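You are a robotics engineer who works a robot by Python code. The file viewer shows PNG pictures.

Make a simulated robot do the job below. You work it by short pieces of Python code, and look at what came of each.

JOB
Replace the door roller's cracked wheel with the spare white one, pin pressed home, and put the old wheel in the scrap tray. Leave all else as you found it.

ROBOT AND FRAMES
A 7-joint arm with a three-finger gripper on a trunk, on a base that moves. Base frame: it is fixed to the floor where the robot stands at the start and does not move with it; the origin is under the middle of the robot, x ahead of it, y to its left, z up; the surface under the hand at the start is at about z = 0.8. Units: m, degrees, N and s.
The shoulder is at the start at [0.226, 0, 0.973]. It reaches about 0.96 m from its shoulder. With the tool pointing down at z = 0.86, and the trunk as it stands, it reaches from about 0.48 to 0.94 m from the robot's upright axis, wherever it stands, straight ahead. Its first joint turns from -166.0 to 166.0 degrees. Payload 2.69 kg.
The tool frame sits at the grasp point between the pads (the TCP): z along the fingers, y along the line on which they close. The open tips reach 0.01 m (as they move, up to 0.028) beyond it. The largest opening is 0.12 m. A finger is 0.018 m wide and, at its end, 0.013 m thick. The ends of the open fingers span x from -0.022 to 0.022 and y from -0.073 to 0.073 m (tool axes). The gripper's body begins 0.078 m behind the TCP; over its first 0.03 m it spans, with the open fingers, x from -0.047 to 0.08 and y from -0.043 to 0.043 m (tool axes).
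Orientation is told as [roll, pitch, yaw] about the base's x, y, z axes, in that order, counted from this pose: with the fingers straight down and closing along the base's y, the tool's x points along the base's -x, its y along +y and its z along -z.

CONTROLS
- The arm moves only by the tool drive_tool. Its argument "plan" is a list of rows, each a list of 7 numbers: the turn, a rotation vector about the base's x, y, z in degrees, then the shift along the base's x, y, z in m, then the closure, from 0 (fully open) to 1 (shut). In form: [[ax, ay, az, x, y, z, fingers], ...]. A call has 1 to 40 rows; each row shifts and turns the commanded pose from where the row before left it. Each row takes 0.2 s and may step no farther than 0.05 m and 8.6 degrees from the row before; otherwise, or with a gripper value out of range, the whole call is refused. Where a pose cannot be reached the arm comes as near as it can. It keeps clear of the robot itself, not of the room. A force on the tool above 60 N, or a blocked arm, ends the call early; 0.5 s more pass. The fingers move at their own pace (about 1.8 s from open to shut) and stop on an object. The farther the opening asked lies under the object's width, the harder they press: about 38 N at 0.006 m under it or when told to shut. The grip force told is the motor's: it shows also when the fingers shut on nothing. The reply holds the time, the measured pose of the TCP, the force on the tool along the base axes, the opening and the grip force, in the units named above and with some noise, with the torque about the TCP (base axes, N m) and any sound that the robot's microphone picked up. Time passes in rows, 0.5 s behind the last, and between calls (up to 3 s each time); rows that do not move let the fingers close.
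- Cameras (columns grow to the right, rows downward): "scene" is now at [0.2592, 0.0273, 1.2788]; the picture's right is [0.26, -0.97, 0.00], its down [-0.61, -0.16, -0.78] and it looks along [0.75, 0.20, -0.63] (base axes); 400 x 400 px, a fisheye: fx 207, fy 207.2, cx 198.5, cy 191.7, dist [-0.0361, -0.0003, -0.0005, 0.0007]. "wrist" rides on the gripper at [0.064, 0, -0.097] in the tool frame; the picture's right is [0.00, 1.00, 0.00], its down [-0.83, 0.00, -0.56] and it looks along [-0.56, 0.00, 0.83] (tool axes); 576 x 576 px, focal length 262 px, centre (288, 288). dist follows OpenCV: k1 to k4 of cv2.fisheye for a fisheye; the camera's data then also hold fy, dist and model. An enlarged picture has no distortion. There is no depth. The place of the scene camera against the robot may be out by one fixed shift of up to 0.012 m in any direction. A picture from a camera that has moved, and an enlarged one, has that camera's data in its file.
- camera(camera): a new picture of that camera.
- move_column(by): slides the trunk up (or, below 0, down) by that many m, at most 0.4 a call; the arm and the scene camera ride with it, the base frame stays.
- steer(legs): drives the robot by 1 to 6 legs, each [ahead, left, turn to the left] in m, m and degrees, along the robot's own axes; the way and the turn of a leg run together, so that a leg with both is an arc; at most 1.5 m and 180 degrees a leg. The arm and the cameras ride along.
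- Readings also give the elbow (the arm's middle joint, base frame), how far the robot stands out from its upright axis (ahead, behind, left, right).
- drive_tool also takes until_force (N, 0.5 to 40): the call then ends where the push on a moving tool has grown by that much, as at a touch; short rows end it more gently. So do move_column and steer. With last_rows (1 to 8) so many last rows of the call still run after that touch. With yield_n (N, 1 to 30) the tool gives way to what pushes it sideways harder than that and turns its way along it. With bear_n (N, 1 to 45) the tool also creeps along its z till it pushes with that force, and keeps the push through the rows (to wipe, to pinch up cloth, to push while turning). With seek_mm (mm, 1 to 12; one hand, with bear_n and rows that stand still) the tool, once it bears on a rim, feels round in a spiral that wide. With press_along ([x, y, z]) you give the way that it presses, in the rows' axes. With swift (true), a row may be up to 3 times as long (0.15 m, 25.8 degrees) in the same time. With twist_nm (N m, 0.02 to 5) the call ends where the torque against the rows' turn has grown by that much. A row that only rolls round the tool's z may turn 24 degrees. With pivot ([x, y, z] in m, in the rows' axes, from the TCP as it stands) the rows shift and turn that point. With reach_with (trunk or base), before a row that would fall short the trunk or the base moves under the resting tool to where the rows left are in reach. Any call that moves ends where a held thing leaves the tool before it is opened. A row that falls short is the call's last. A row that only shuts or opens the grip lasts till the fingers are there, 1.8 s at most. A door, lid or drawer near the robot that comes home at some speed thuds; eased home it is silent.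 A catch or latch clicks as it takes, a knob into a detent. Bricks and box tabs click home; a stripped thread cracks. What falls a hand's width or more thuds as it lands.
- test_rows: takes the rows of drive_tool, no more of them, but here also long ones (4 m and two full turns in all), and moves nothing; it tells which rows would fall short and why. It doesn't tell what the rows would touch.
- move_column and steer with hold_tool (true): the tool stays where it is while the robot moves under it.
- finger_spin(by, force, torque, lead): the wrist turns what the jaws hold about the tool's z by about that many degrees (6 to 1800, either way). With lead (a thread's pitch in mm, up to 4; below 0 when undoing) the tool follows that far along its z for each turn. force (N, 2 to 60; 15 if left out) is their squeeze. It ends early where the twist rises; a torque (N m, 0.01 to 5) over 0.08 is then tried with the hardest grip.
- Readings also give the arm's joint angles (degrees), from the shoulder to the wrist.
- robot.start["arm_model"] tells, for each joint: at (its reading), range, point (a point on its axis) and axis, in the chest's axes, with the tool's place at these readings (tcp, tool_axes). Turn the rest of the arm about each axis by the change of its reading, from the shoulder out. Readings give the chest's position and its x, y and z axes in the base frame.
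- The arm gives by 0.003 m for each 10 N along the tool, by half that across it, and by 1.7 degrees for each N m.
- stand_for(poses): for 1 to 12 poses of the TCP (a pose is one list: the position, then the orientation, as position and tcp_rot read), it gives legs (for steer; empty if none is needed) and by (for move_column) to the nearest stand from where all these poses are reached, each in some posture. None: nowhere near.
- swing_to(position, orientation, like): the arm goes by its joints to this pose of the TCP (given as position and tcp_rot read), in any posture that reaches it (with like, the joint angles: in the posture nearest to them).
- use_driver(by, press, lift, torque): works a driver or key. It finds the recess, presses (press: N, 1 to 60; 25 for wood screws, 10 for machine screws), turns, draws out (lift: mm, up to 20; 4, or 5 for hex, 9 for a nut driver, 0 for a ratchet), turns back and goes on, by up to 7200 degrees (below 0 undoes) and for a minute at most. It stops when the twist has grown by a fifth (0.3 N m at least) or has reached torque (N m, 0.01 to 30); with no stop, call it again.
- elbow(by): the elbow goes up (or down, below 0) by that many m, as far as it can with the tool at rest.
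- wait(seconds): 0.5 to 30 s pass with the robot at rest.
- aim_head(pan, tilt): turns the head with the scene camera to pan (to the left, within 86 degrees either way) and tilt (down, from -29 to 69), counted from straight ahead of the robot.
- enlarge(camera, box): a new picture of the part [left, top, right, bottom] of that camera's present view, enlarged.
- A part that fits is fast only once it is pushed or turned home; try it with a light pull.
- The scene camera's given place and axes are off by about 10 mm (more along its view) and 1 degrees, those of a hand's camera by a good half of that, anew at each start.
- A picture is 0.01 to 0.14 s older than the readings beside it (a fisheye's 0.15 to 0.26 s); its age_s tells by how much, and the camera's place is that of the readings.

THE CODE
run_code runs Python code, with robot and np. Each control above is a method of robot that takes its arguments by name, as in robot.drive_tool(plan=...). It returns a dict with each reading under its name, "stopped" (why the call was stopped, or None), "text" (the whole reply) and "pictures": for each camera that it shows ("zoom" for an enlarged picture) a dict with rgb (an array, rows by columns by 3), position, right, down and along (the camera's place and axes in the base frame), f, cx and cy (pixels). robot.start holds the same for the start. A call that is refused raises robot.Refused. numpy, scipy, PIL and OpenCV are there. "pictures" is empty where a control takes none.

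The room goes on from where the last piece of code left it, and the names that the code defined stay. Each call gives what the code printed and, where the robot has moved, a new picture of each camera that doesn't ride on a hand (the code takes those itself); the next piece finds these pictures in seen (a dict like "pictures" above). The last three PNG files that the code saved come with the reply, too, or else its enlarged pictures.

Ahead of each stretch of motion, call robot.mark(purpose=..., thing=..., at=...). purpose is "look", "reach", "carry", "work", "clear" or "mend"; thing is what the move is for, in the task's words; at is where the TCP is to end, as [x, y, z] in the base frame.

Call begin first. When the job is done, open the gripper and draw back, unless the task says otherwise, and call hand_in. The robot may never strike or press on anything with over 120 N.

Request:
begin()

```text
The code runs in /workdir/runs/start0.
time: 0.0
position: [0.569, 0.0637, 1.1124]
tcp_rot: [0.0, 0.0, 0.0]
ft_force: [-0.6, 0.3, 0.3]
ft_torque: [0.02, -0.03, -0.03]
width: 0.1199
gripper_force: 0.1
joint angles: [52.3, 120.3, -52.0, 101.0, -48.8, 115.2, -111.0]
elbow: [0.4326, -0.2193, 1.1718]
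trunk travel left (down, up): [-0.55, 0.063]
robot x, y, heading: [0.0037, 0.0001, 0.0]
stands out: [0.616, 0.306, 0.306, 0.306]
chest position: [0.1261, 0.0012, 0.9731]
chest axes: [[1.0, 0.0, 0.0], [0.0, 1.0, 0.0], [0.0, 0.0, 1.0]]
head pan, tilt: [14.8, 38.9]
at 0 s; pictures: scene
```

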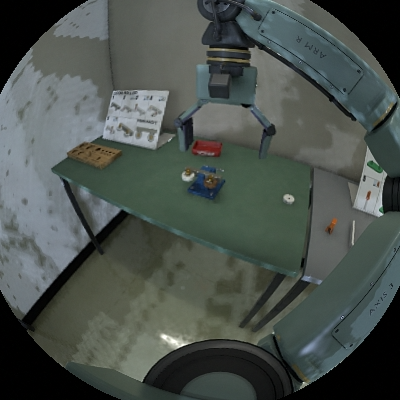

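```python
from PIL import Image
print(robot.start.keys())
for k,v in robot.start.items():
    if k!='pictures': print(k, v)
print({k:v for k,v in robot.start['pictures']['scene'].items() if k!='rgb'})
def save(p,name,scale=1):
    im=Image.fromarray(p['rgb'])
    if scale!=1: im=im.resize((int(im.width*scale),int(im.height*scale)),Image.LANCZOS)
    im.save(name)
z1=robot.enlarge(camera='scene',box=[170,140,240,210])['pictures']['zoom']
print({k:v for k,v in z1.items() if k!='rgb'}, z1['rgb'].shape)
z2=robot.enlarge(camera='scene',box=[95,80,175,160])['pictures']['zoom']
w=robot.camera(camera='wrist')['pictures']['wrist']
save(z1,'a.png');save(z2,'b.png');save(w,'c.png')
```

```text
dict_keys(['stopped', 'text', 'time', 'position', 'tcp_rot', 'ft_force', 'ft_torque', 'width', 'gripper_force', 'joint angles', 'elbow', 'trunk travel left (down, up)', 'robot x, y, heading', 'stands out', 'chest position', 'chest axes', 'head pan, tilt', 'pictures', 'arm_model'])
stopped None
text time: 0.0
position: [0.569, 0.0637, 1.1124]
tcp_rot: [0.0, 0.0, 0.0]
ft_force: [-0.6, 0.3, 0.3]
ft_torque: [0.02, -0.03, -0.03]
width: 0.1199
gripper_force: 0.1
joint angles: [52.3, 120.3, -52.0, 101.0, -48.8, 115.2, -111.0]
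elbow: [0.4326, -0.2193, 1.1718]
trunk travel left (down, up): [-0.55, 0.063]
robot x, y, heading: [0.0037, 0.0001, 0.0]
stands out: [0.616, 0.306, 0.306, 0.306]
chest position: [0.1261, 0.0012, 0.9731]
chest axes: [[1.0, 0.0, 0.0], [0.0, 1.0, 0.0], [0.0, 0.0, 1.0]]
head pan, tilt: [14.8, 38.9]
time 0.0
position [0.569, 0.0637, 1.1124]
tcp_rot [0.0, 0.0, 0.0]
ft_force [-0.6, 0.3, 0.3]
ft_torque [0.02, -0.03, -0.03]
width 0.1199
gripper_force 0.1
joint angles [52.3, 120.3, -52.0, 101.0, -48.8, 115.2, -111.0]
elbow [0.4326, -0.2193, 1.1718]
trunk travel left (down, up) [-0.55, 0.063]
robot x, y, heading [0.0037, 0.0001, 0.0]
stands out [0.616, 0.306, 0.306, 0.306]
chest position [0.1261, 0.0012, 0.9731]
chest axes [[1.0, 0.0, 0.0], [0.0, 1.0, 0.0], [0.0, 0.0, 1.0]]
head pan, tilt [14.8, 38.9]
arm_model {'at': [52.32, 120.27, -51.96, 101.03, -48.77, 115.16, -111.03], 'range': [[-164.0, 164.0], [-66.0, 124.0], [-147.0, 147.0], [2.0, 147.0], [-164.0, 164.0], [-115.0, 115.0], [-172.0, 172.0]], 'point': [[0.1, 0.0, 0.1], [0.1, 0.0, 0.0], [0.157, -0.0738, 0.0544], [0.3054, -0.2204, 0.2002], [0.3639, -0.1419, 0.2704], [0.4433, 0.0649, 0.3746], [0.4434, 0.0649, 0.3046]], 'axis': [[0.0, 0.0, -1.0], [-0.7914, -0.6113, 0.0], [0.528, -0.6835, 0.5041], [-0.7303, -0.0625, 0.6802], [0.3244, 0.8446, 0.4259], [-0.9335, 0.3587, -0.0003], [0.0006, 0.0006, -1.0]], 'slides': [False, False, False, False, False, False, False], 'tcp': [0.4435, 0.065, 0.1392], 'tool_axes': [[-1.0, -0.0002, -0.0006], [-0.0002, 1.0, 0.0006], [0.0006, 0.0006, -1.0]]}
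{'position': array([0.2592, 0.0273, 1.2788]), 'right': array([ 0.2556, -0.9668,  0.    ]), 'down': array([-0.6075, -0.1606, -0.7779]), 'along': array([ 0.7521,  0.1988, -0.6284]), 'f': 207.0, 'cx': 198.5, 'cy': 191.7, 'fy': 207.2, 'dist': array([-0.0361, -0.0003, -0.0005,  0.0007]), 'model': 'fisheye', 'age_s': 0.191}
{'position': array([0.2592, 0.0273, 1.2788]), 'right': array([ 0.2556, -0.9668,  0.    ]), 'down': array([-0.6075, -0.1606, -0.7779]), 'along': array([ 0.7521,  0.1988, -0.6284]), 'f': 1141.4, 'cx': 161.8, 'cy': 296.8, 'age_s': 0.191} (400, 400, 3)
at 0 s; pictures: a.png, b.png, c.png
```

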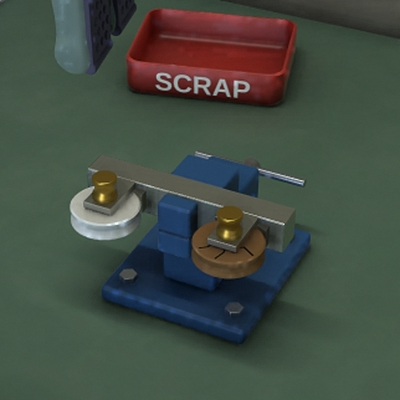

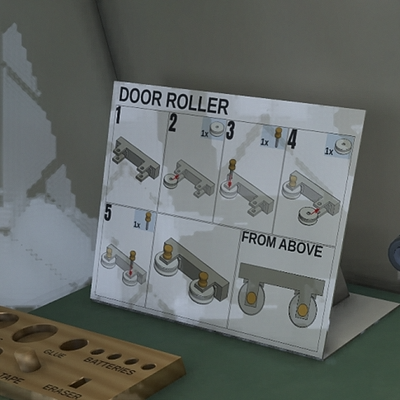

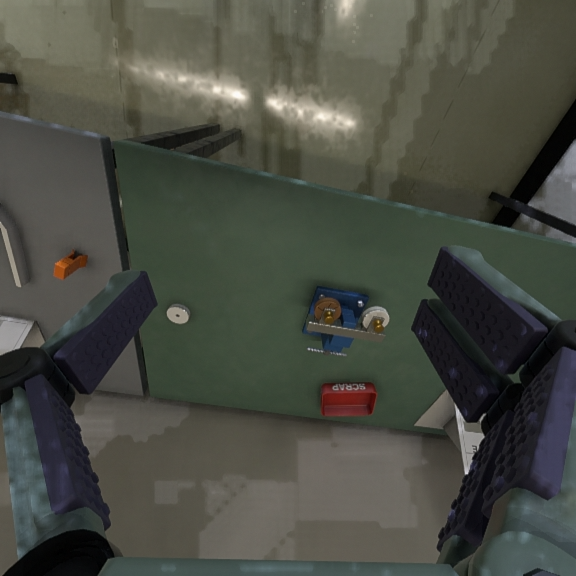

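```python
z3=robot.enlarge(camera='scene',box=[100,115,140,155])['pictures']['zoom']
z4=robot.enlarge(camera='scene',box=[125,110,165,150])['pictures']['zoom']
z5=robot.enlarge(camera='scene',box=[195,162,230,197])['pictures']['zoom']
save(z3,'a.png',2);save(z4,'b.png',2);save(z5,'c.png',2)
```

```text
at 0 s; pictures: a.png, b.png, c.png
```

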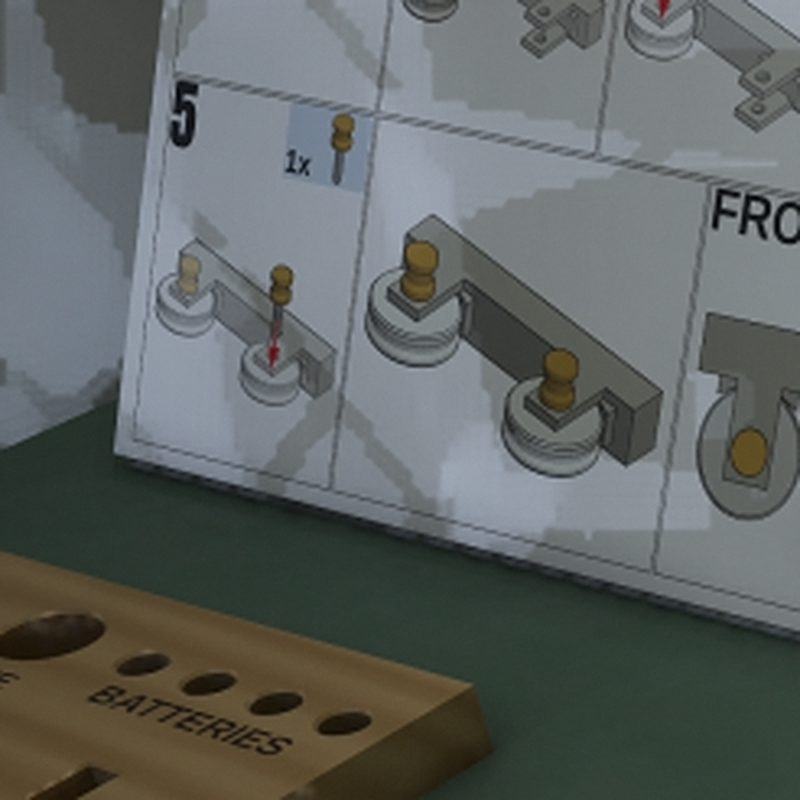

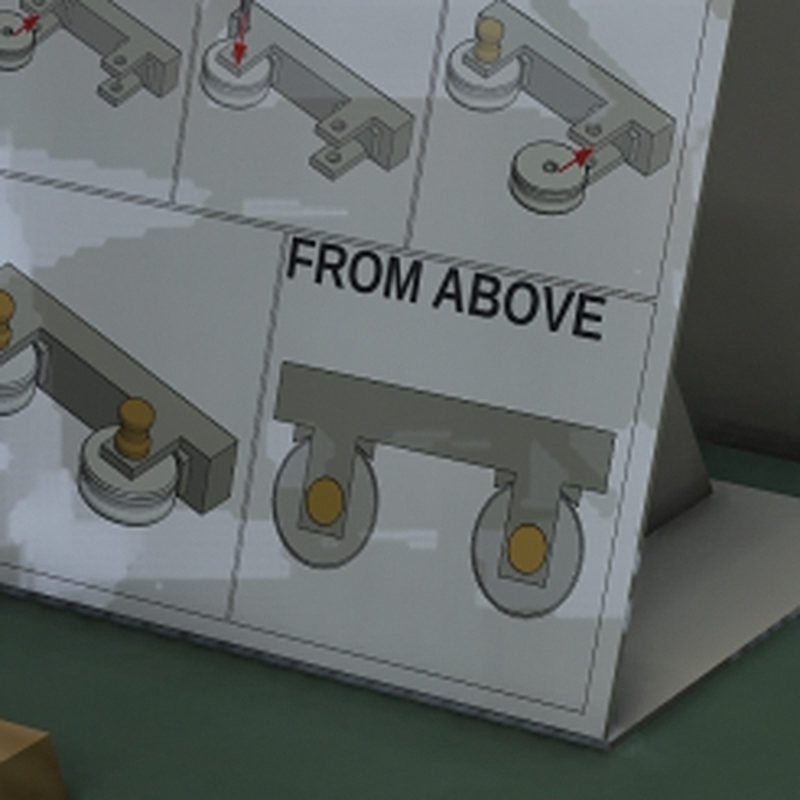

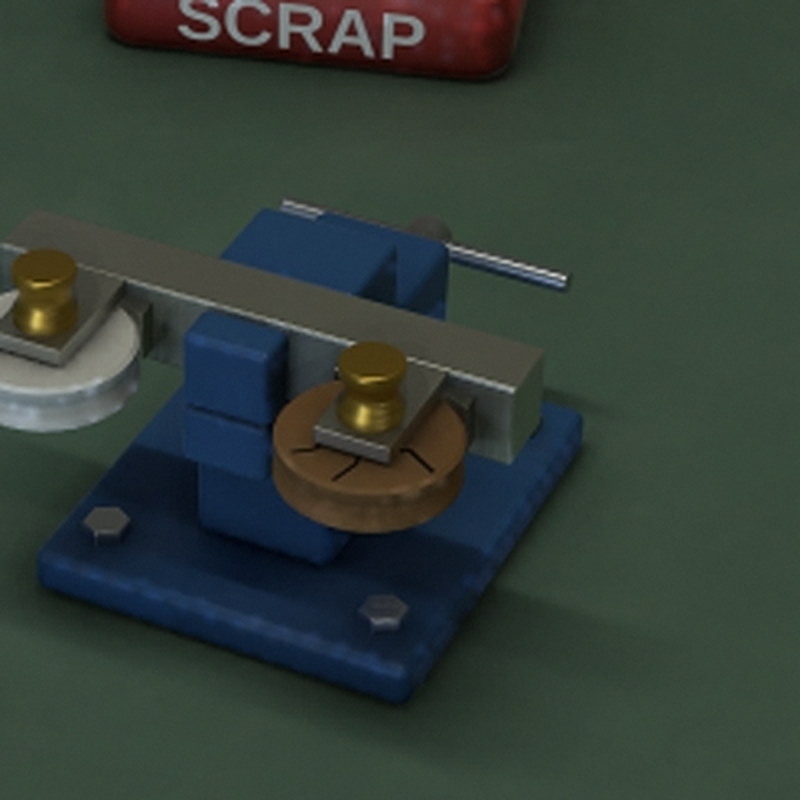

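```python
w1=robot.enlarge(camera='wrist',box=[296,272,396,372])['pictures']['zoom']
w2=robot.enlarge(camera='wrist',box=[130,266,226,362])['pictures']['zoom']
z6=robot.enlarge(camera='scene',box=[270,180,306,216])['pictures']['zoom']
save(w1,'a.png',1.5);save(w2,'b.png',1.5);save(z6,'c.png',2)
for p in (w,w1,w2,z5,z6): print({k:v for k,v in p.items() if k!='rgb'}, p['rgb'].shape)
```

```text
{'position': array([0.5055, 0.0637, 1.207 ]), 'right': array([-6.8e-03,  1.0e+00,  7.0e-04]), 'down': array([0.8304, 0.0053, 0.5571]), 'along': array([ 0.5571,  0.0043, -0.8304]), 'f': 262.3, 'cx': 288.0, 'cy': 288.0, 'age_s': 0.033} (576, 576, 3)
{'position': array([0.5055, 0.0637, 1.207 ]), 'right': array([-6.8e-03,  1.0e+00,  7.0e-04]), 'down': array([0.8304, 0.0053, 0.5571]), 'along': array([ 0.5571,  0.0043, -0.8304]), 'f': 1510.7, 'cx': -46.1, 'cy': 92.2, 'age_s': 0.033} (576, 576, 3)
{'position': array([0.5055, 0.0637, 1.207 ]), 'right': array([-6.8e-03,  1.0e+00,  7.0e-04]), 'down': array([0.8304, 0.0053, 0.5571]), 'along': array([ 0.5571,  0.0043, -0.8304]), 'f': 1573.6, 'cx': 948.0, 'cy': 132.0, 'age_s': 0.033} (576, 576, 3)
{'position': array([0.2592, 0.0273, 1.2788]), 'right': array([ 0.2556, -0.9668,  0.    ]), 'down': array([-0.6075, -0.1606, -0.7779]), 'along': array([ 0.7521,  0.1988, -0.6284]), 'f': 1492.2, 'cx': 96.9, 'cy': 289.6, 'age_s': 0.191} (400, 400, 3)
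{'position': array([0.2592, 0.0273, 1.2788]), 'right': array([ 0.2556, -0.9668,  0.    ]), 'down': array([-0.6075, -0.1606, -0.7779]), 'along': array([ 0.7521,  0.1988, -0.6284]), 'f': 1492.2, 'cx': -504.1, 'cy': 148.6, 'age_s': 0.191} (400, 400, 3)
at 0 s; pictures: a.png, b.png, c.png
```

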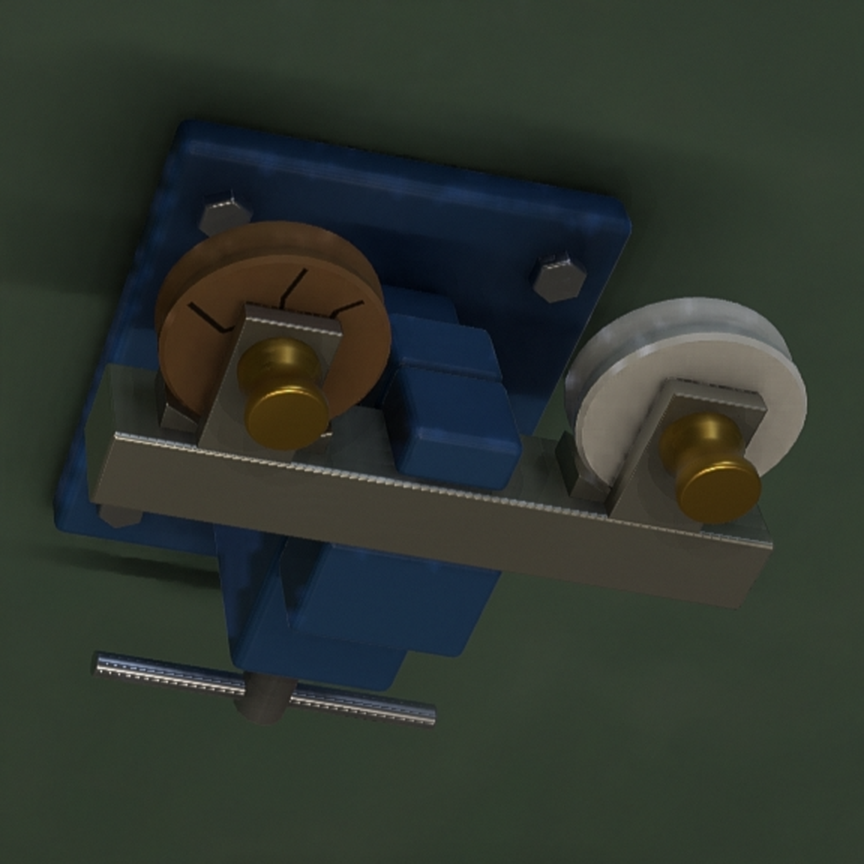

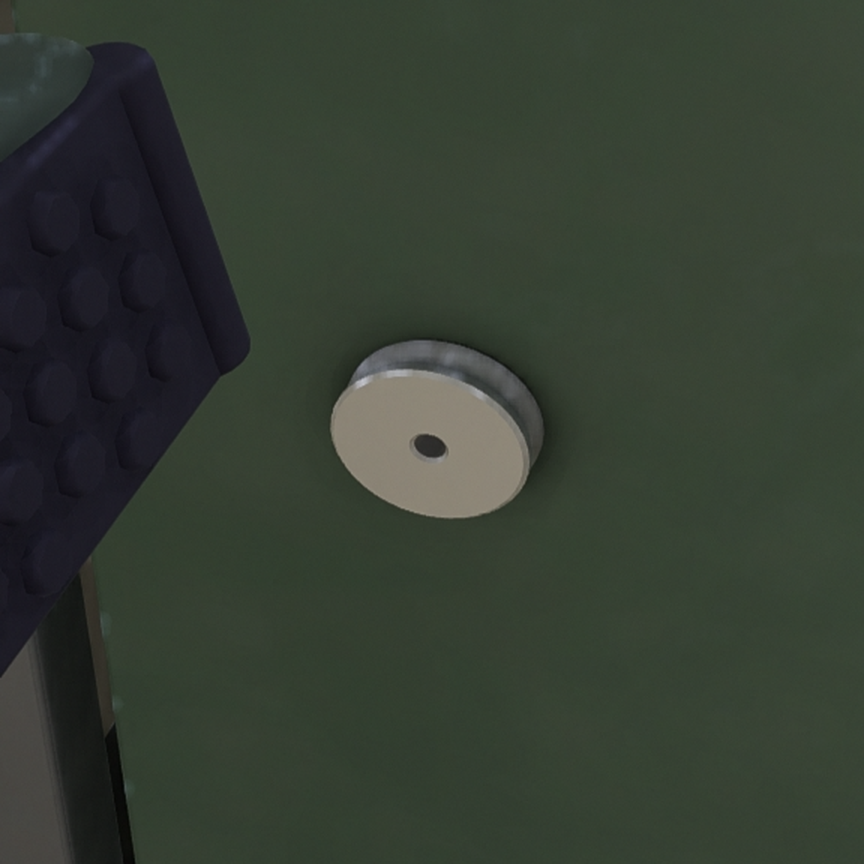

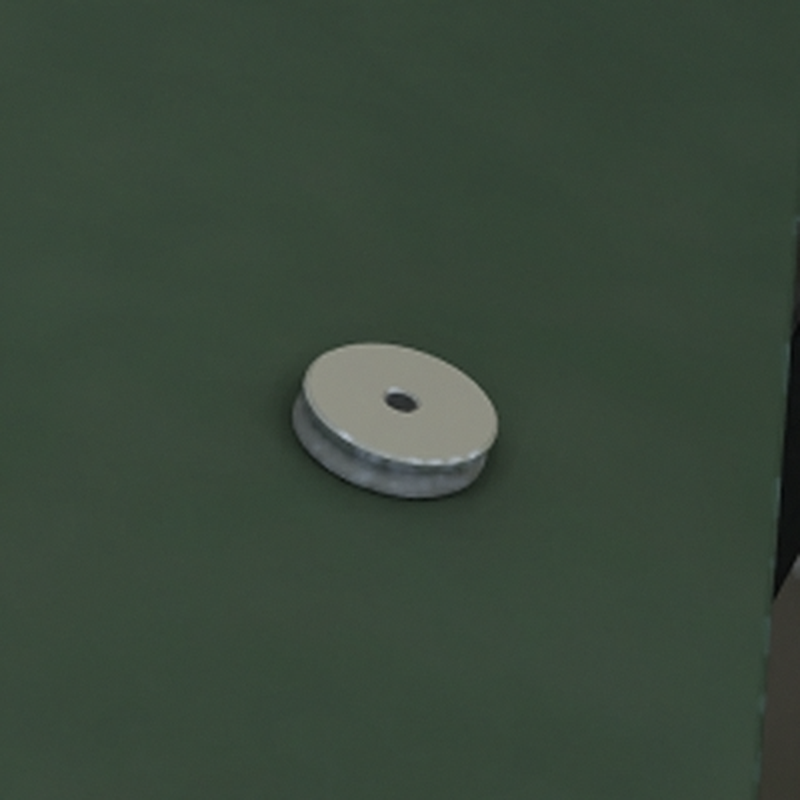

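```python
def ray(p,u,v,s=1):
    u=(u+0.5)/s-0.5; v=(v+0.5)/s-0.5
    d=p['along']+p['right']*(u-p['cx'])/p['f']+p['down']*(v-p['cy'])/p['f']
    return np.array(p['position']),d/np.linalg.norm(d)
def tri(*rs):
    A=np.zeros((3,3));b=np.zeros(3)
    for o,d in rs:
        M=np.eye(3)-np.outer(d,d);A+=M;b+=M@o
    x=np.linalg.solve(A,b)
    return x.round(4),[round(float(np.linalg.norm(np.cross(x-o,d))),4) for o,d in rs]
def onz(r,z):
    o,d=r;return (o+d*(z-o[2])/d[2]).round(4)
def proj(p,X,s=1):
    d=np.array(X)-p['position'];a=d@p['along']
    return ((np.array([p['cx']+p['f']*(d@p['right'])/a,p['cy']+p['f']*(d@p['down'])/a])+0.5)*s-0.5)
pts={'pin_top':((372,361),(287,417)),'pin2_top':((45,268),(718,491)),
'bolt1':((384,609),(226,216)),'bolt2':((106,521),(560,280)),
'bar_front_right':((515,391),(114,435)),'bar_back_right':((544,350),(95,502)),
'fork_c1':((390,451),(245,318)),'fork_c2':((316,428),(341,333)),'handle_end':((567,281),(96,663)),'handle_end2':((284,206),(435,716))}
for k,(a,b) in pts.items(): print(k,tri(ray(z5,*a,2),ray(w1,*b,1.5)))
print('spare',tri(ray(z6,401,400,2),ray(w2,429,446,1.5)))
z7=robot.enlarge(camera='scene',box=[188,132,228,172])['pictures']['zoom']
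w3=robot.enlarge(camera='wrist',box=[300,350,396,446])['pictures']['zoom']
z8=robot.enlarge(camera='scene',box=[112,95,168,135])['pictures']['zoom']
save(z7,'a.png',2);save(w3,'b.png',1.5);save(z8,'c.png',2.5)
```

```text
pin_top (array([0.729 , 0.1173, 0.9482]), [0.0014, 0.0014])
pin2_top (array([0.7428, 0.1861, 0.9491]), [0.0002, 0.0002])
bolt1 (array([0.7472, 0.1168, 0.8717]), [0.0025, 0.0025])
bolt2 (array([0.7601, 0.181 , 0.8731]), [0.0011, 0.0011])
bar_front_right (array([0.7451, 0.0921, 0.9345]), [0.0024, 0.0024])
bar_back_right (array([0.7576, 0.0891, 0.9366]), [0.0029, 0.0029])
fork_c1 (array([0.7235, 0.1122, 0.9314]), [0.0017, 0.0017])
fork_c2 (array([0.7246, 0.1271, 0.9335]), [0.0015, 0.0015])
handle_end (array([0.8196, 0.0931, 0.9132]), [0.0034, 0.0034])
handle_end2 (array([0.8263, 0.1576, 0.9188]), [0.0015, 0.0015])
spare (array([ 0.8122, -0.1382,  0.8477]), [0.0076, 0.0076])
at 0 s; pictures: a.png, b.png, c.png
```

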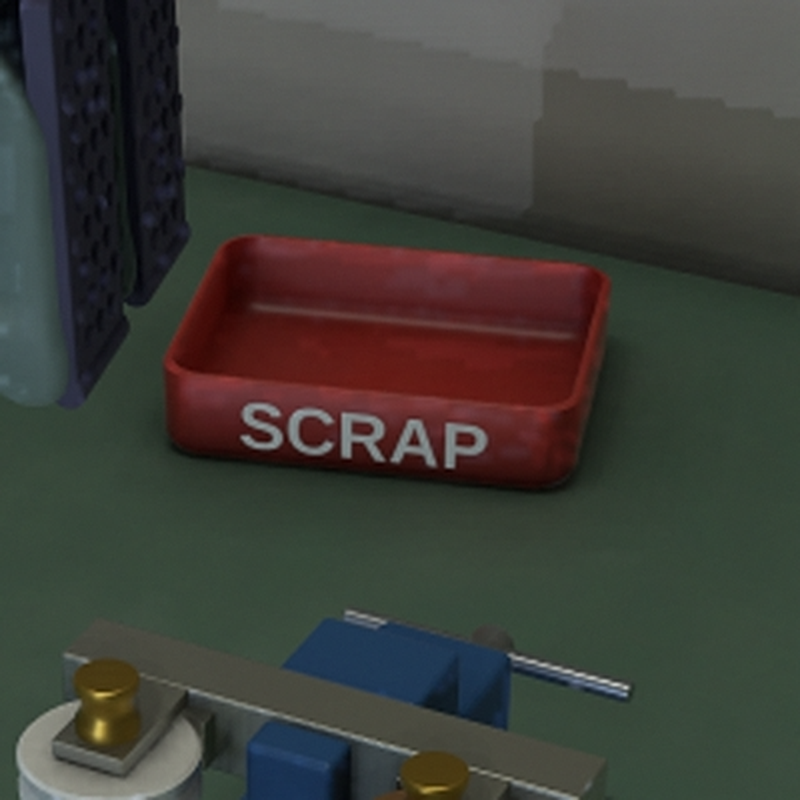

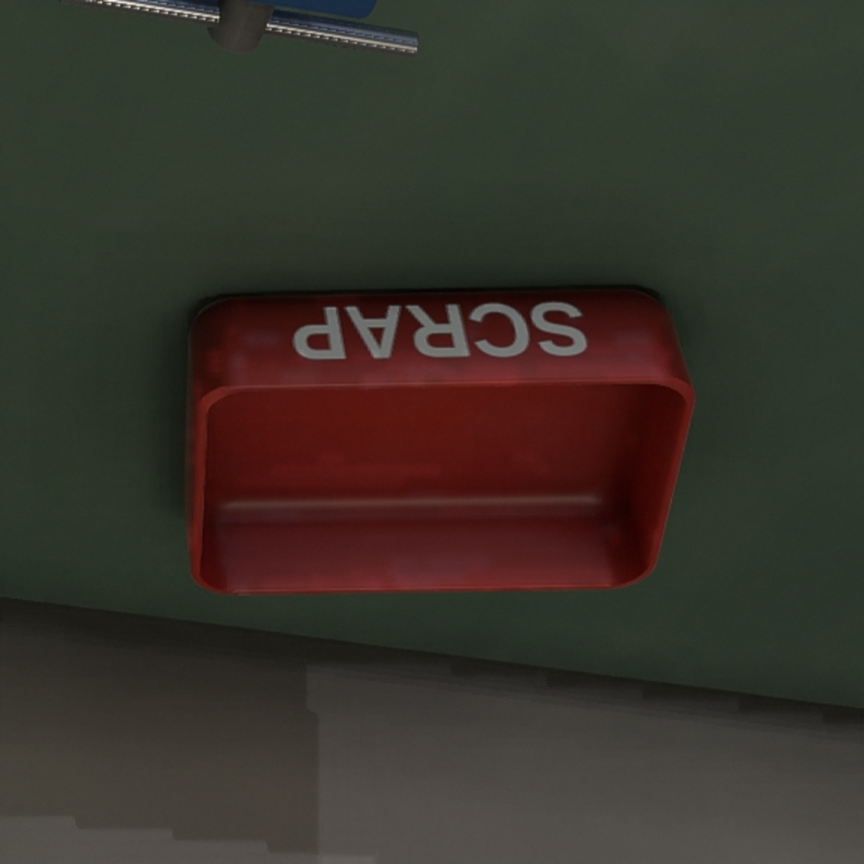

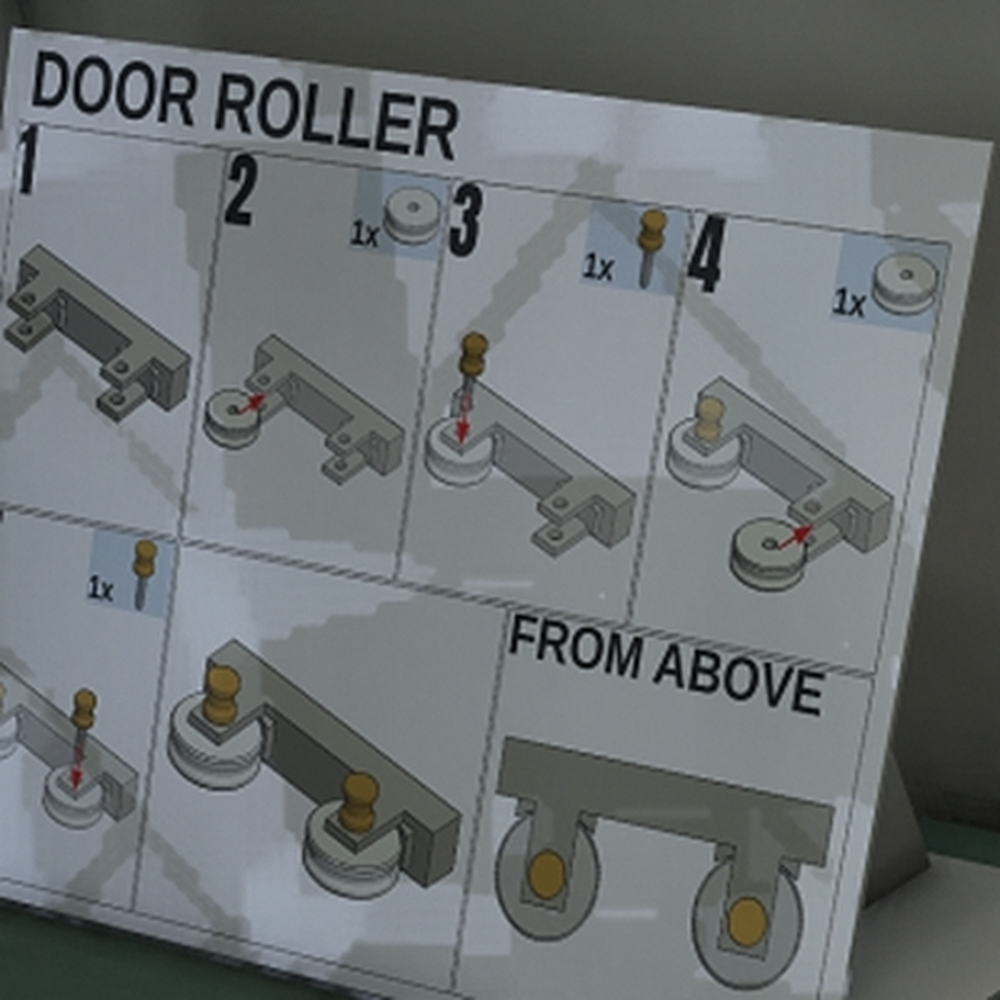

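```python
for zt in (0.80,0.83,0.85):
    print('table',zt)
    print(' tray rim',[onz(ray(w3,*p,1.5),zt+0.025) for p in ((200,390),(692,385),(650,585),(195,590))])
    print(' spare',onz(ray(w2,429,446,1.5),zt+0.012), np.linalg.norm(onz(ray(w2,331,428,1.5),zt+0.012)-onz(ray(w2,530,462,1.5),zt+0.012)))
    print(' edge',[onz(ray(w,*p),zt) for p in ((115,141),(300,184),(574,243))], 'back',[onz(ray(w,*p),zt) for p in ((150,398),(440,434))])
    print(' base plate',[onz(ray(w1,*p,1.5),zt+0.008) for p in ((180,140),(632,225),(55,528))])
print(robot.stand_for(poses=[[0.76,0.12,0.92,0,0,-11],[0.84,-0.15,0.83,0,0,-11],[1.03,0.19,0.84,0,0,-11]]))
z9=robot.enlarge(camera='scene',box=[62,125,126,189])['pictures']['zoom']
w4=robot.enlarge(camera='wrist',box=[400,230,576,406])['pictures']['zoom']
z10=robot.enlarge(camera='scene',box=[165,85,290,210])['pictures']['zoom']
save(z9,'a.png',2);save(w4,'b.png',1.5);save(z10,'c.png',2)
```

```text
table 0.8
 tray rim [array([1.0657, 0.1499, 0.825 ]), array([1.0628, 0.2807, 0.825 ]), array([1.1577, 0.2872, 0.825 ]), array([1.161, 0.156, 0.825])]
 spare [ 0.8365 -0.1491  0.812 ] 0.04194401029944563
 edge [array([ 0.5398, -0.1707,  0.8   ]), array([0.5936, 0.0823, 0.8   ]), array([0.6846, 0.5448, 0.8   ])] back [array([ 1.125 , -0.2904,  0.8   ]), array([1.3004, 0.523 , 0.8   ])]
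 base plate [array([0.7732, 0.1186, 0.808 ]), array([0.7949, 0.2185, 0.808 ]), array([0.8854, 0.0962, 0.808 ])]
table 0.83
 tray rim [array([1.0217, 0.1431, 0.855 ]), array([1.019 , 0.2637, 0.855 ]), array([1.1065, 0.2696, 0.855 ]), array([1.1096, 0.1487, 0.855 ])]
 spare [ 0.8114 -0.1329  0.842 ] 0.03886347900021306
 edge [array([ 0.5372, -0.1534,  0.83  ]), array([0.5871, 0.0809, 0.83  ]), array([0.6714, 0.5094, 0.83  ])] back [array([ 1.0793, -0.2643,  0.83  ]), array([1.2418, 0.4892, 0.83  ])]
 base plate [array([0.7531, 0.1144, 0.838 ]), array([0.7731, 0.2068, 0.838 ]), array([0.8568, 0.0938, 0.838 ])]
table 0.85
 tray rim [array([0.9924, 0.1386, 0.875 ]), array([0.9898, 0.2523, 0.875 ]), array([1.0724, 0.2579, 0.875 ]), array([1.0752, 0.1439, 0.875 ])]
 spare [ 0.7946 -0.1221  0.862 ] 0.03670490430446591
 edge [array([ 0.5355, -0.1419,  0.85  ]), array([0.5828, 0.08  , 0.85  ]), array([0.6626, 0.4857, 0.85  ])] back [array([ 1.0489, -0.2469,  0.85  ]), array([1.2027, 0.4666, 0.85  ])]
 base plate [array([0.7397, 0.1117, 0.858 ]), array([0.7586, 0.1991, 0.858 ]), array([0.8378, 0.0922, 0.858 ])]
{'stopped': None, 'text': 'legs: [[0.3, 0.075, 0.0]]\nby: 0.0', 'legs': [[0.3, 0.075, 0.0]], 'by': 0.0, 'pictures': {}}
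at 0 s; pictures: scene, a.png, b.png, c.png
```

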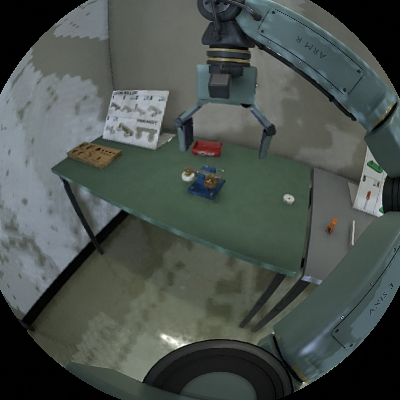

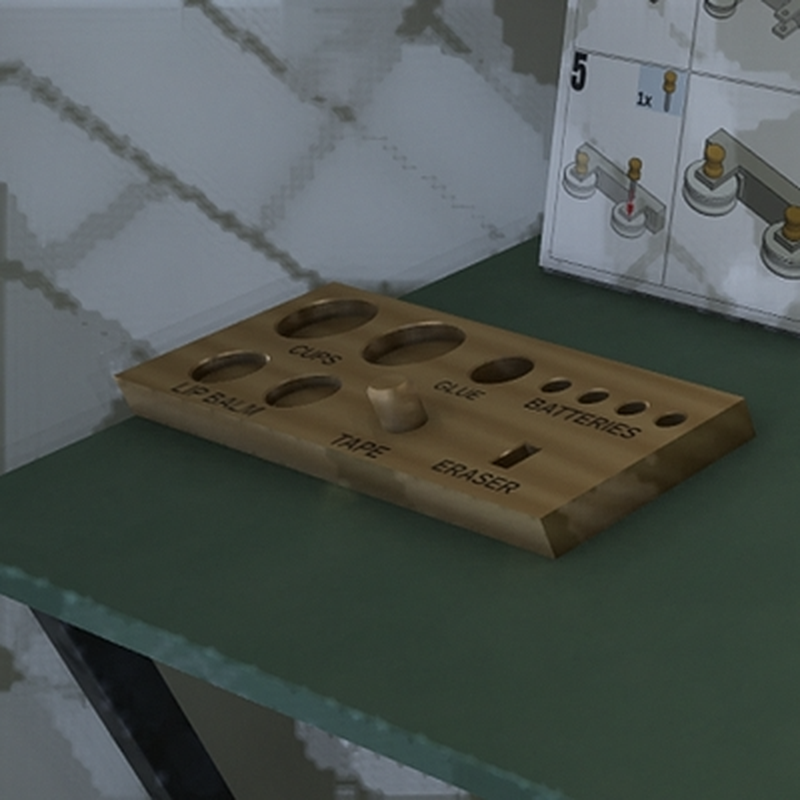

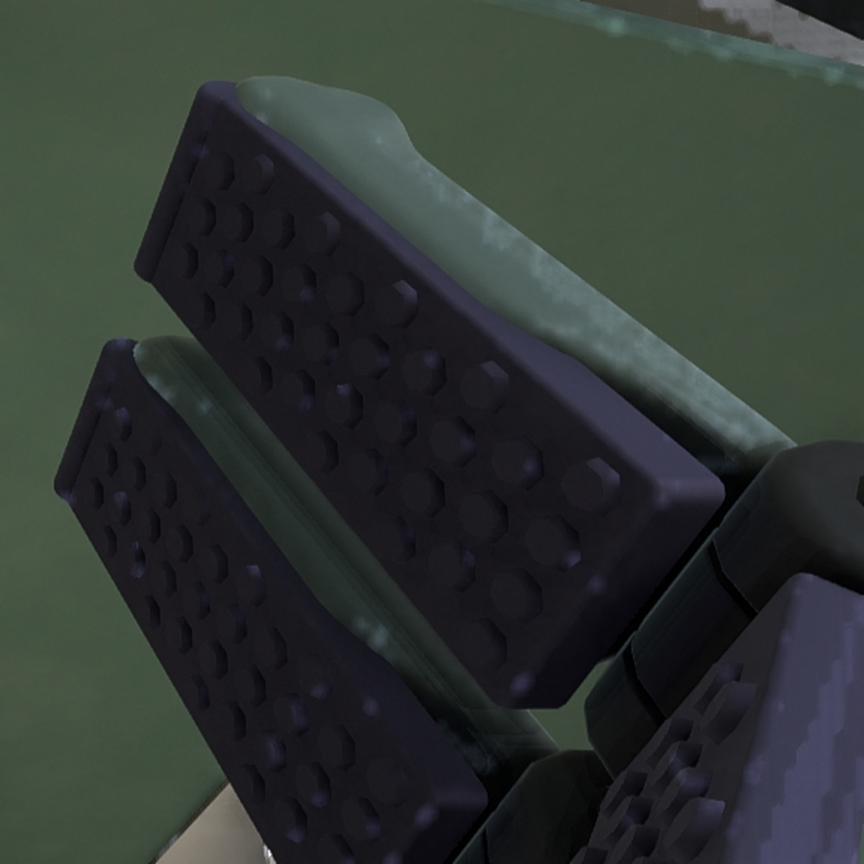

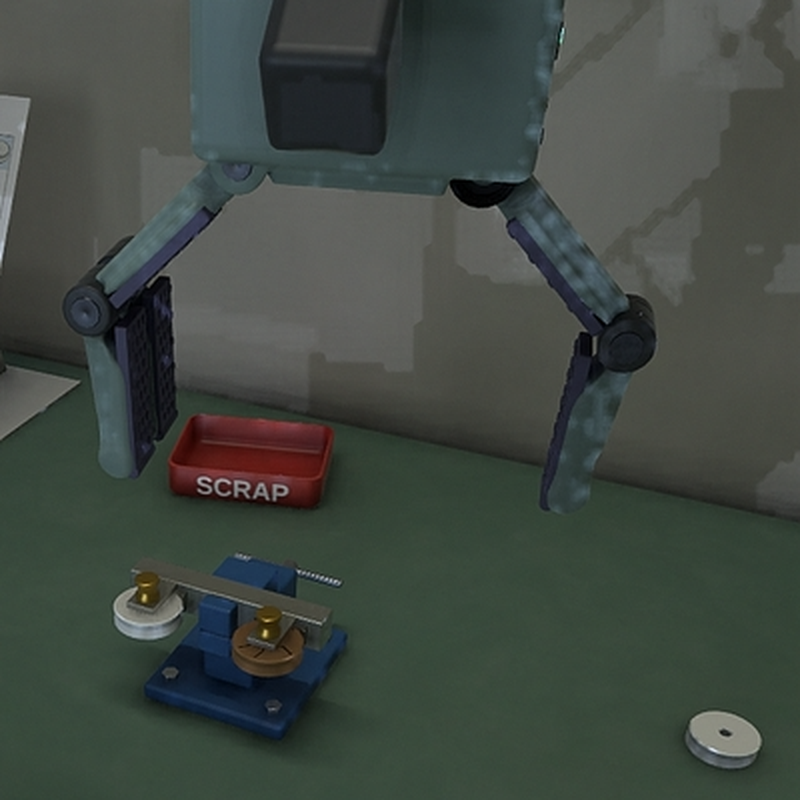

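```python
P0=np.array(robot.start['position'])
for off in ([0.23,0.10],[0.25,0.10]):
  for yaw in (-12,-192):
    o=np.array(off+[0])
    T=[np.array(t)-o for t in ([0.77,0.125,0.93],[0.84,-0.15,0.83],[0.72,0.135,0.90],[1.11,0.22,0.90],[1.11,0.22,0.83])]
    rows=[];p=P0
    for i,t in enumerate(T):
        if i==0:
            rows+= [[0,0,yaw/2,*((t-p)/2),0.6]]*2
        else: rows.append([0,0,0,*(t-p),0.6])
        p=t
    print(off,yaw,robot.test_rows(plan=rows)['text'])
print(robot.stand_for(poses=[[0.77,0.125,0.92,0,0,-12],[0.84,-0.15,0.83,0,0,-12],[1.11,0.22,0.84,0,0,-12]])['text'])
```

```text
[0.23, 0.1] -12 every row is in reach
[0.23, 0.1] -192 every row is in reach
[0.25, 0.1] -12 every row is in reach
[0.25, 0.1] -192 every row is in reach
legs: [[0.3, 0.15, 0.0]]
by: 0.0
at 0 s; pictures: scene
```

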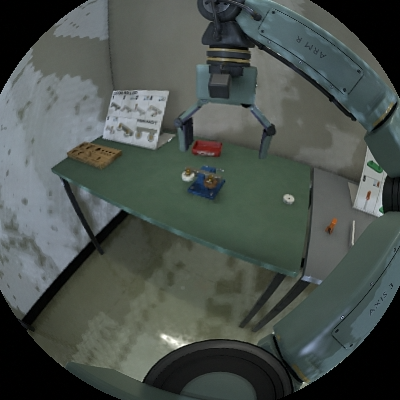

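```python
robot.mark(purpose='reach',thing="pin of the cracked wheel",at=[0.80,0.154,1.112])
r=robot.steer(legs=[[0.23,0.09,0]])
print(r['text'])
wB=robot.camera(camera='wrist')['pictures']['wrist']
print({k:v for k,v in wB.items() if k!='rgb'})
def zoom(cam,X,half,base=None):
    p=base or robot.camera(camera=cam)['pictures'][cam]
    if cam=='scene':
        d=np.array(X)-p['position'];x,y,zz=d@p['right'],d@p['down'],d@p['along']
        rr=np.hypot(x,y);th=np.arctan2(rr,zz);k=p['dist'];td=th*(1+k[0]*th**2+k[1]*th**4+k[2]*th**6+k[3]*th**8)
        u,v=p['cx']+p['f']*td*x/rr,p['cy']+p['fy']*td*y/rr;N=400
    else:
        u,v=proj(p,X);N=576
    u=int(np.clip(round(u),half,N-half));v=int(np.clip(round(v),half,N-half))
    return robot.enlarge(camera=cam,box=[u-half,v-half,u+half,v+half])['pictures']['zoom']
wB1=zoom('wrist',[0.80,0.16,0.88],72,wB)
sB1=zoom('scene',[0.79,0.15,0.88],30)
save(wB,'a.png');save(wB1,'b.png',1.5);save(sB1,'c.png',2)
```

```text
time: 1.6
position: [0.7971, 0.1577, 1.1103]
tcp_rot: [0.0, 0.2, 0.1]
ft_force: [-0.3, -0.1, 0.4]
ft_torque: [-0.04, 0.06, -0.02]
width: 0.1199
gripper_force: 0.0
joint angles: [52.2, 120.3, -52.0, 100.9, -48.7, 115.2, -111.0]
elbow: [0.6578, -0.1284, 1.1733]
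trunk travel left (down, up): [-0.55, 0.063]
robot x, y, heading: [0.2272, 0.0938, 0.1]
stands out: [0.619, 0.306, 0.306, 0.306]
chest position: [0.3542, 0.091, 0.9735]
chest axes: [[1.0, 0.0012, -0.0016], [-0.0012, 1.0, -0.0007], [0.0016, 0.0007, 1.0]]
head pan, tilt: [14.8, 39.0]
{'position': array([0.7331, 0.1567, 1.2086]), 'right': array([-0.0067,  1.    , -0.0024]), 'down': array([0.833 , 0.0068, 0.5532]), 'along': array([ 0.5532,  0.0016, -0.833 ]), 'f': 262.3, 'cx': 288.0, 'cy': 288.0, 'age_s': 0.046}
at 2 s; pictures: scene, a.png, b.png, c.png
```

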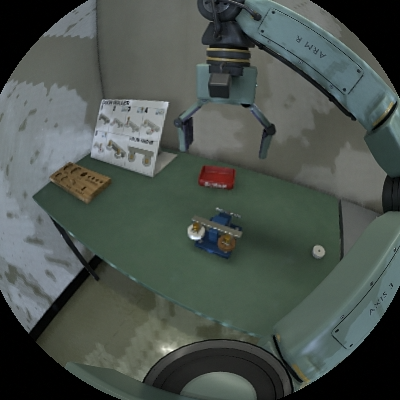

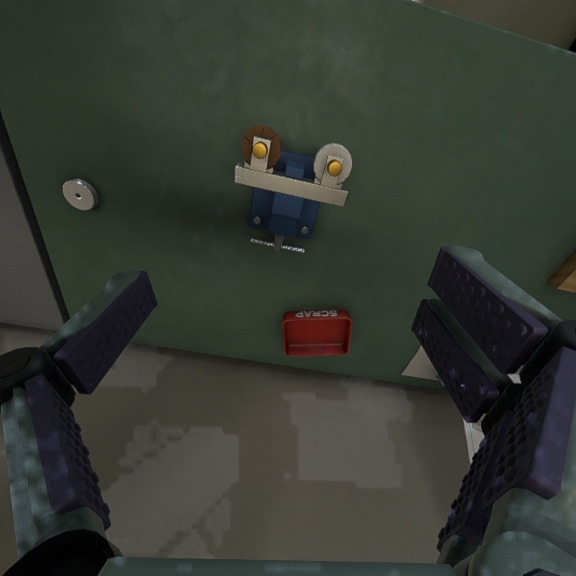

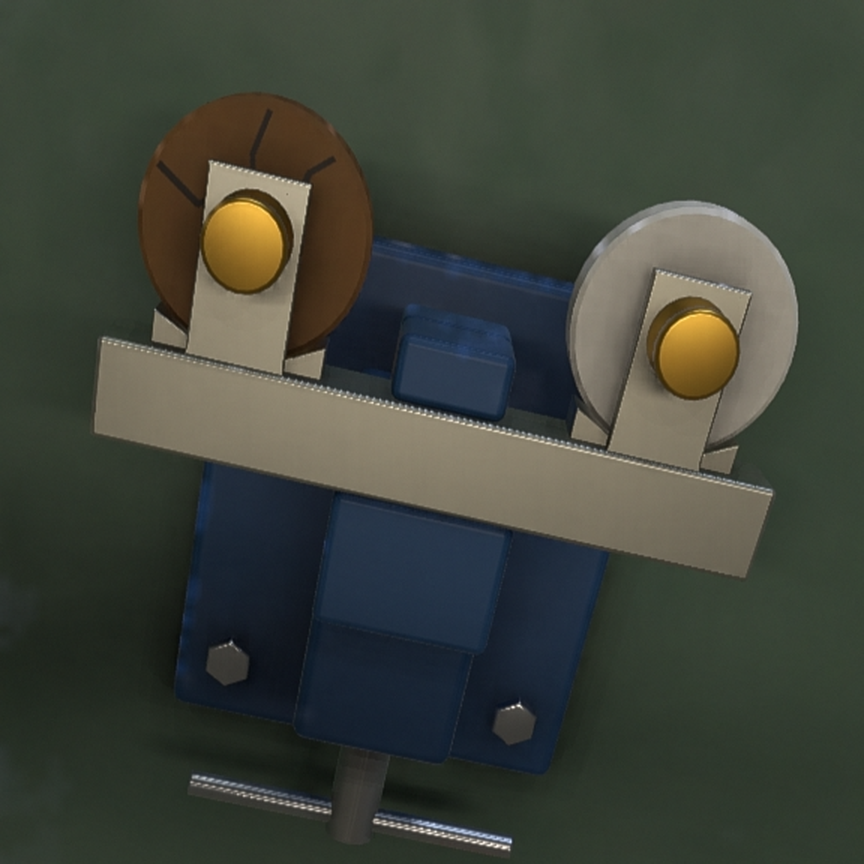

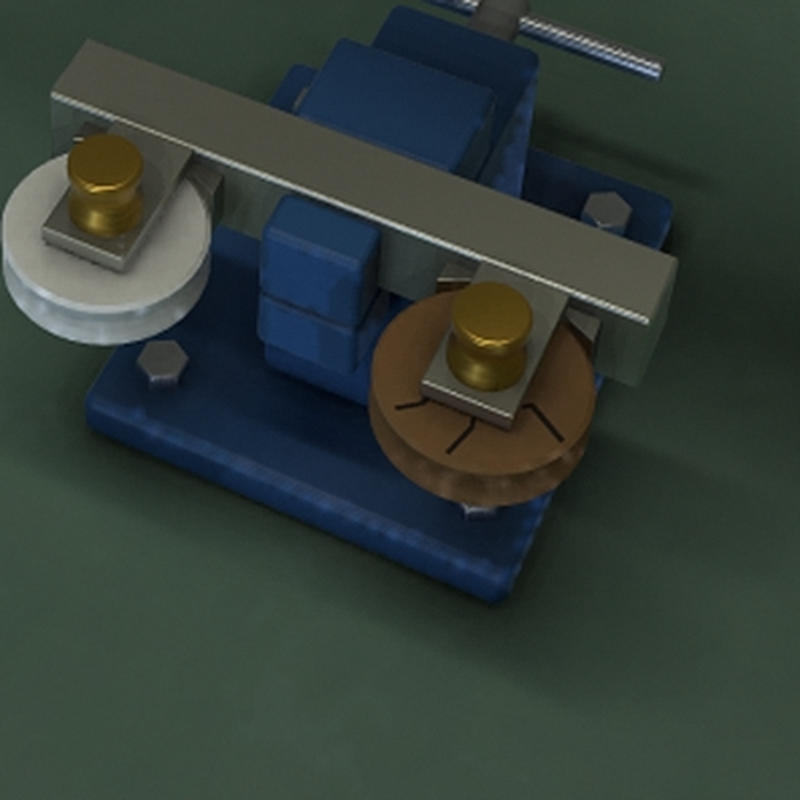

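```python
pts={'pin_top':((287,417),(245,246)),'pin2_top':((718,491),(699,353)),
'bar_FR':((114,435),(100,337)),'bar_BR':((95,502),(93,433)),'bar_FL':((773,545),(774,491)),'bar_BL':((742,607),(746,578)),
'fork_c1':((245,318),(209,161)),'fork_c2':((341,333),(311,184)),'fork_root1':((198,447),(186,352)),
'fork2_c1':((676,394),(655,269)),'fork2_c2':((766,408),(752,291)),
'crack1':((190,303),(159,162)),'crack2':((305,269),(270,110)),'crack3':((363,302),(334,158)),
'handle_end':((96,663),(192,783)),'handle_end2':((435,716),(511,846)),
'jawFR':((402,440),(399,353)),'jawFL':((516,455),(512,374)),
'vtip':((165,400),(156,308)),
'plateBR':((55,528),(176,697))}
G={}
for k,(a,b) in pts.items():
    G[k]=tri(ray(w1,*a,1.5),ray(wB1,*b,1.5));print(k,G[k])
wB2=robot.enlarge(camera='wrist',box=[32,146,128,242])['pictures']['zoom']
wB3=robot.enlarge(camera='wrist',box=[268,284,364,380])['pictures']['zoom']
wB4=robot.enlarge(camera='wrist',box=[222,110,318,206])['pictures']['zoom']
save(wB2,'a.png',1.5);save(wB3,'b.png',1.5);save(wB4,'c.png',1.5)
```

```text
pin_top (array([0.765 , 0.1274, 0.9067]), [0.0002, 0.0002])
pin2_top (array([0.7814, 0.2063, 0.9069]), [0.0004, 0.0004])
bar_FR (array([0.7814, 0.0988, 0.8931]), [0.0004, 0.0004])
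bar_BR (array([0.7981, 0.096 , 0.8931]), [0.0006, 0.0006])
bar_FL (array([0.8081, 0.2259, 0.8929]), [0.0001, 0.0001])
bar_BL (array([0.8247, 0.223 , 0.8928]), [0.0003, 0.0003])
fork_c1 (array([0.7532, 0.1206, 0.894 ]), [0.0002, 0.0002])
fork_c2 (array([0.7567, 0.138 , 0.8936]), [0.0, 0.0])
fork_root1 (array([0.7838, 0.1144, 0.8935]), [0.0003, 0.0003])
fork2_c1 (array([0.7694, 0.1994, 0.8947]), [0.0001, 0.0001])
fork2_c2 (array([0.7731, 0.2169, 0.894 ]), [0.0003, 0.0003])
crack1 (array([0.7537, 0.1113, 0.8892]), [0.0003, 0.0003])
crack2 (array([0.7458, 0.1311, 0.8894]), [0.0001, 0.0001])
crack3 (array([0.7529, 0.142 , 0.8896]), [0.0001, 0.0001])
handle_end (array([0.8881, 0.1031, 0.849 ]), [0.0007, 0.0007])
handle_end2 (array([0.9044, 0.1817, 0.8494]), [0.0005, 0.0005])
jawFR (array([0.7845, 0.1531, 0.8902]), [0.0003, 0.0003])
jawFL (array([0.7879, 0.1745, 0.8905]), [0.0001, 0.0001])
vtip (array([0.7773, 0.1086, 0.8879]), [0.0002, 0.0002])
plateBR (array([0.8791, 0.0953, 0.8149]), [0.0005, 0.0005])
at 2 s; pictures: a.png, b.png, c.png
```

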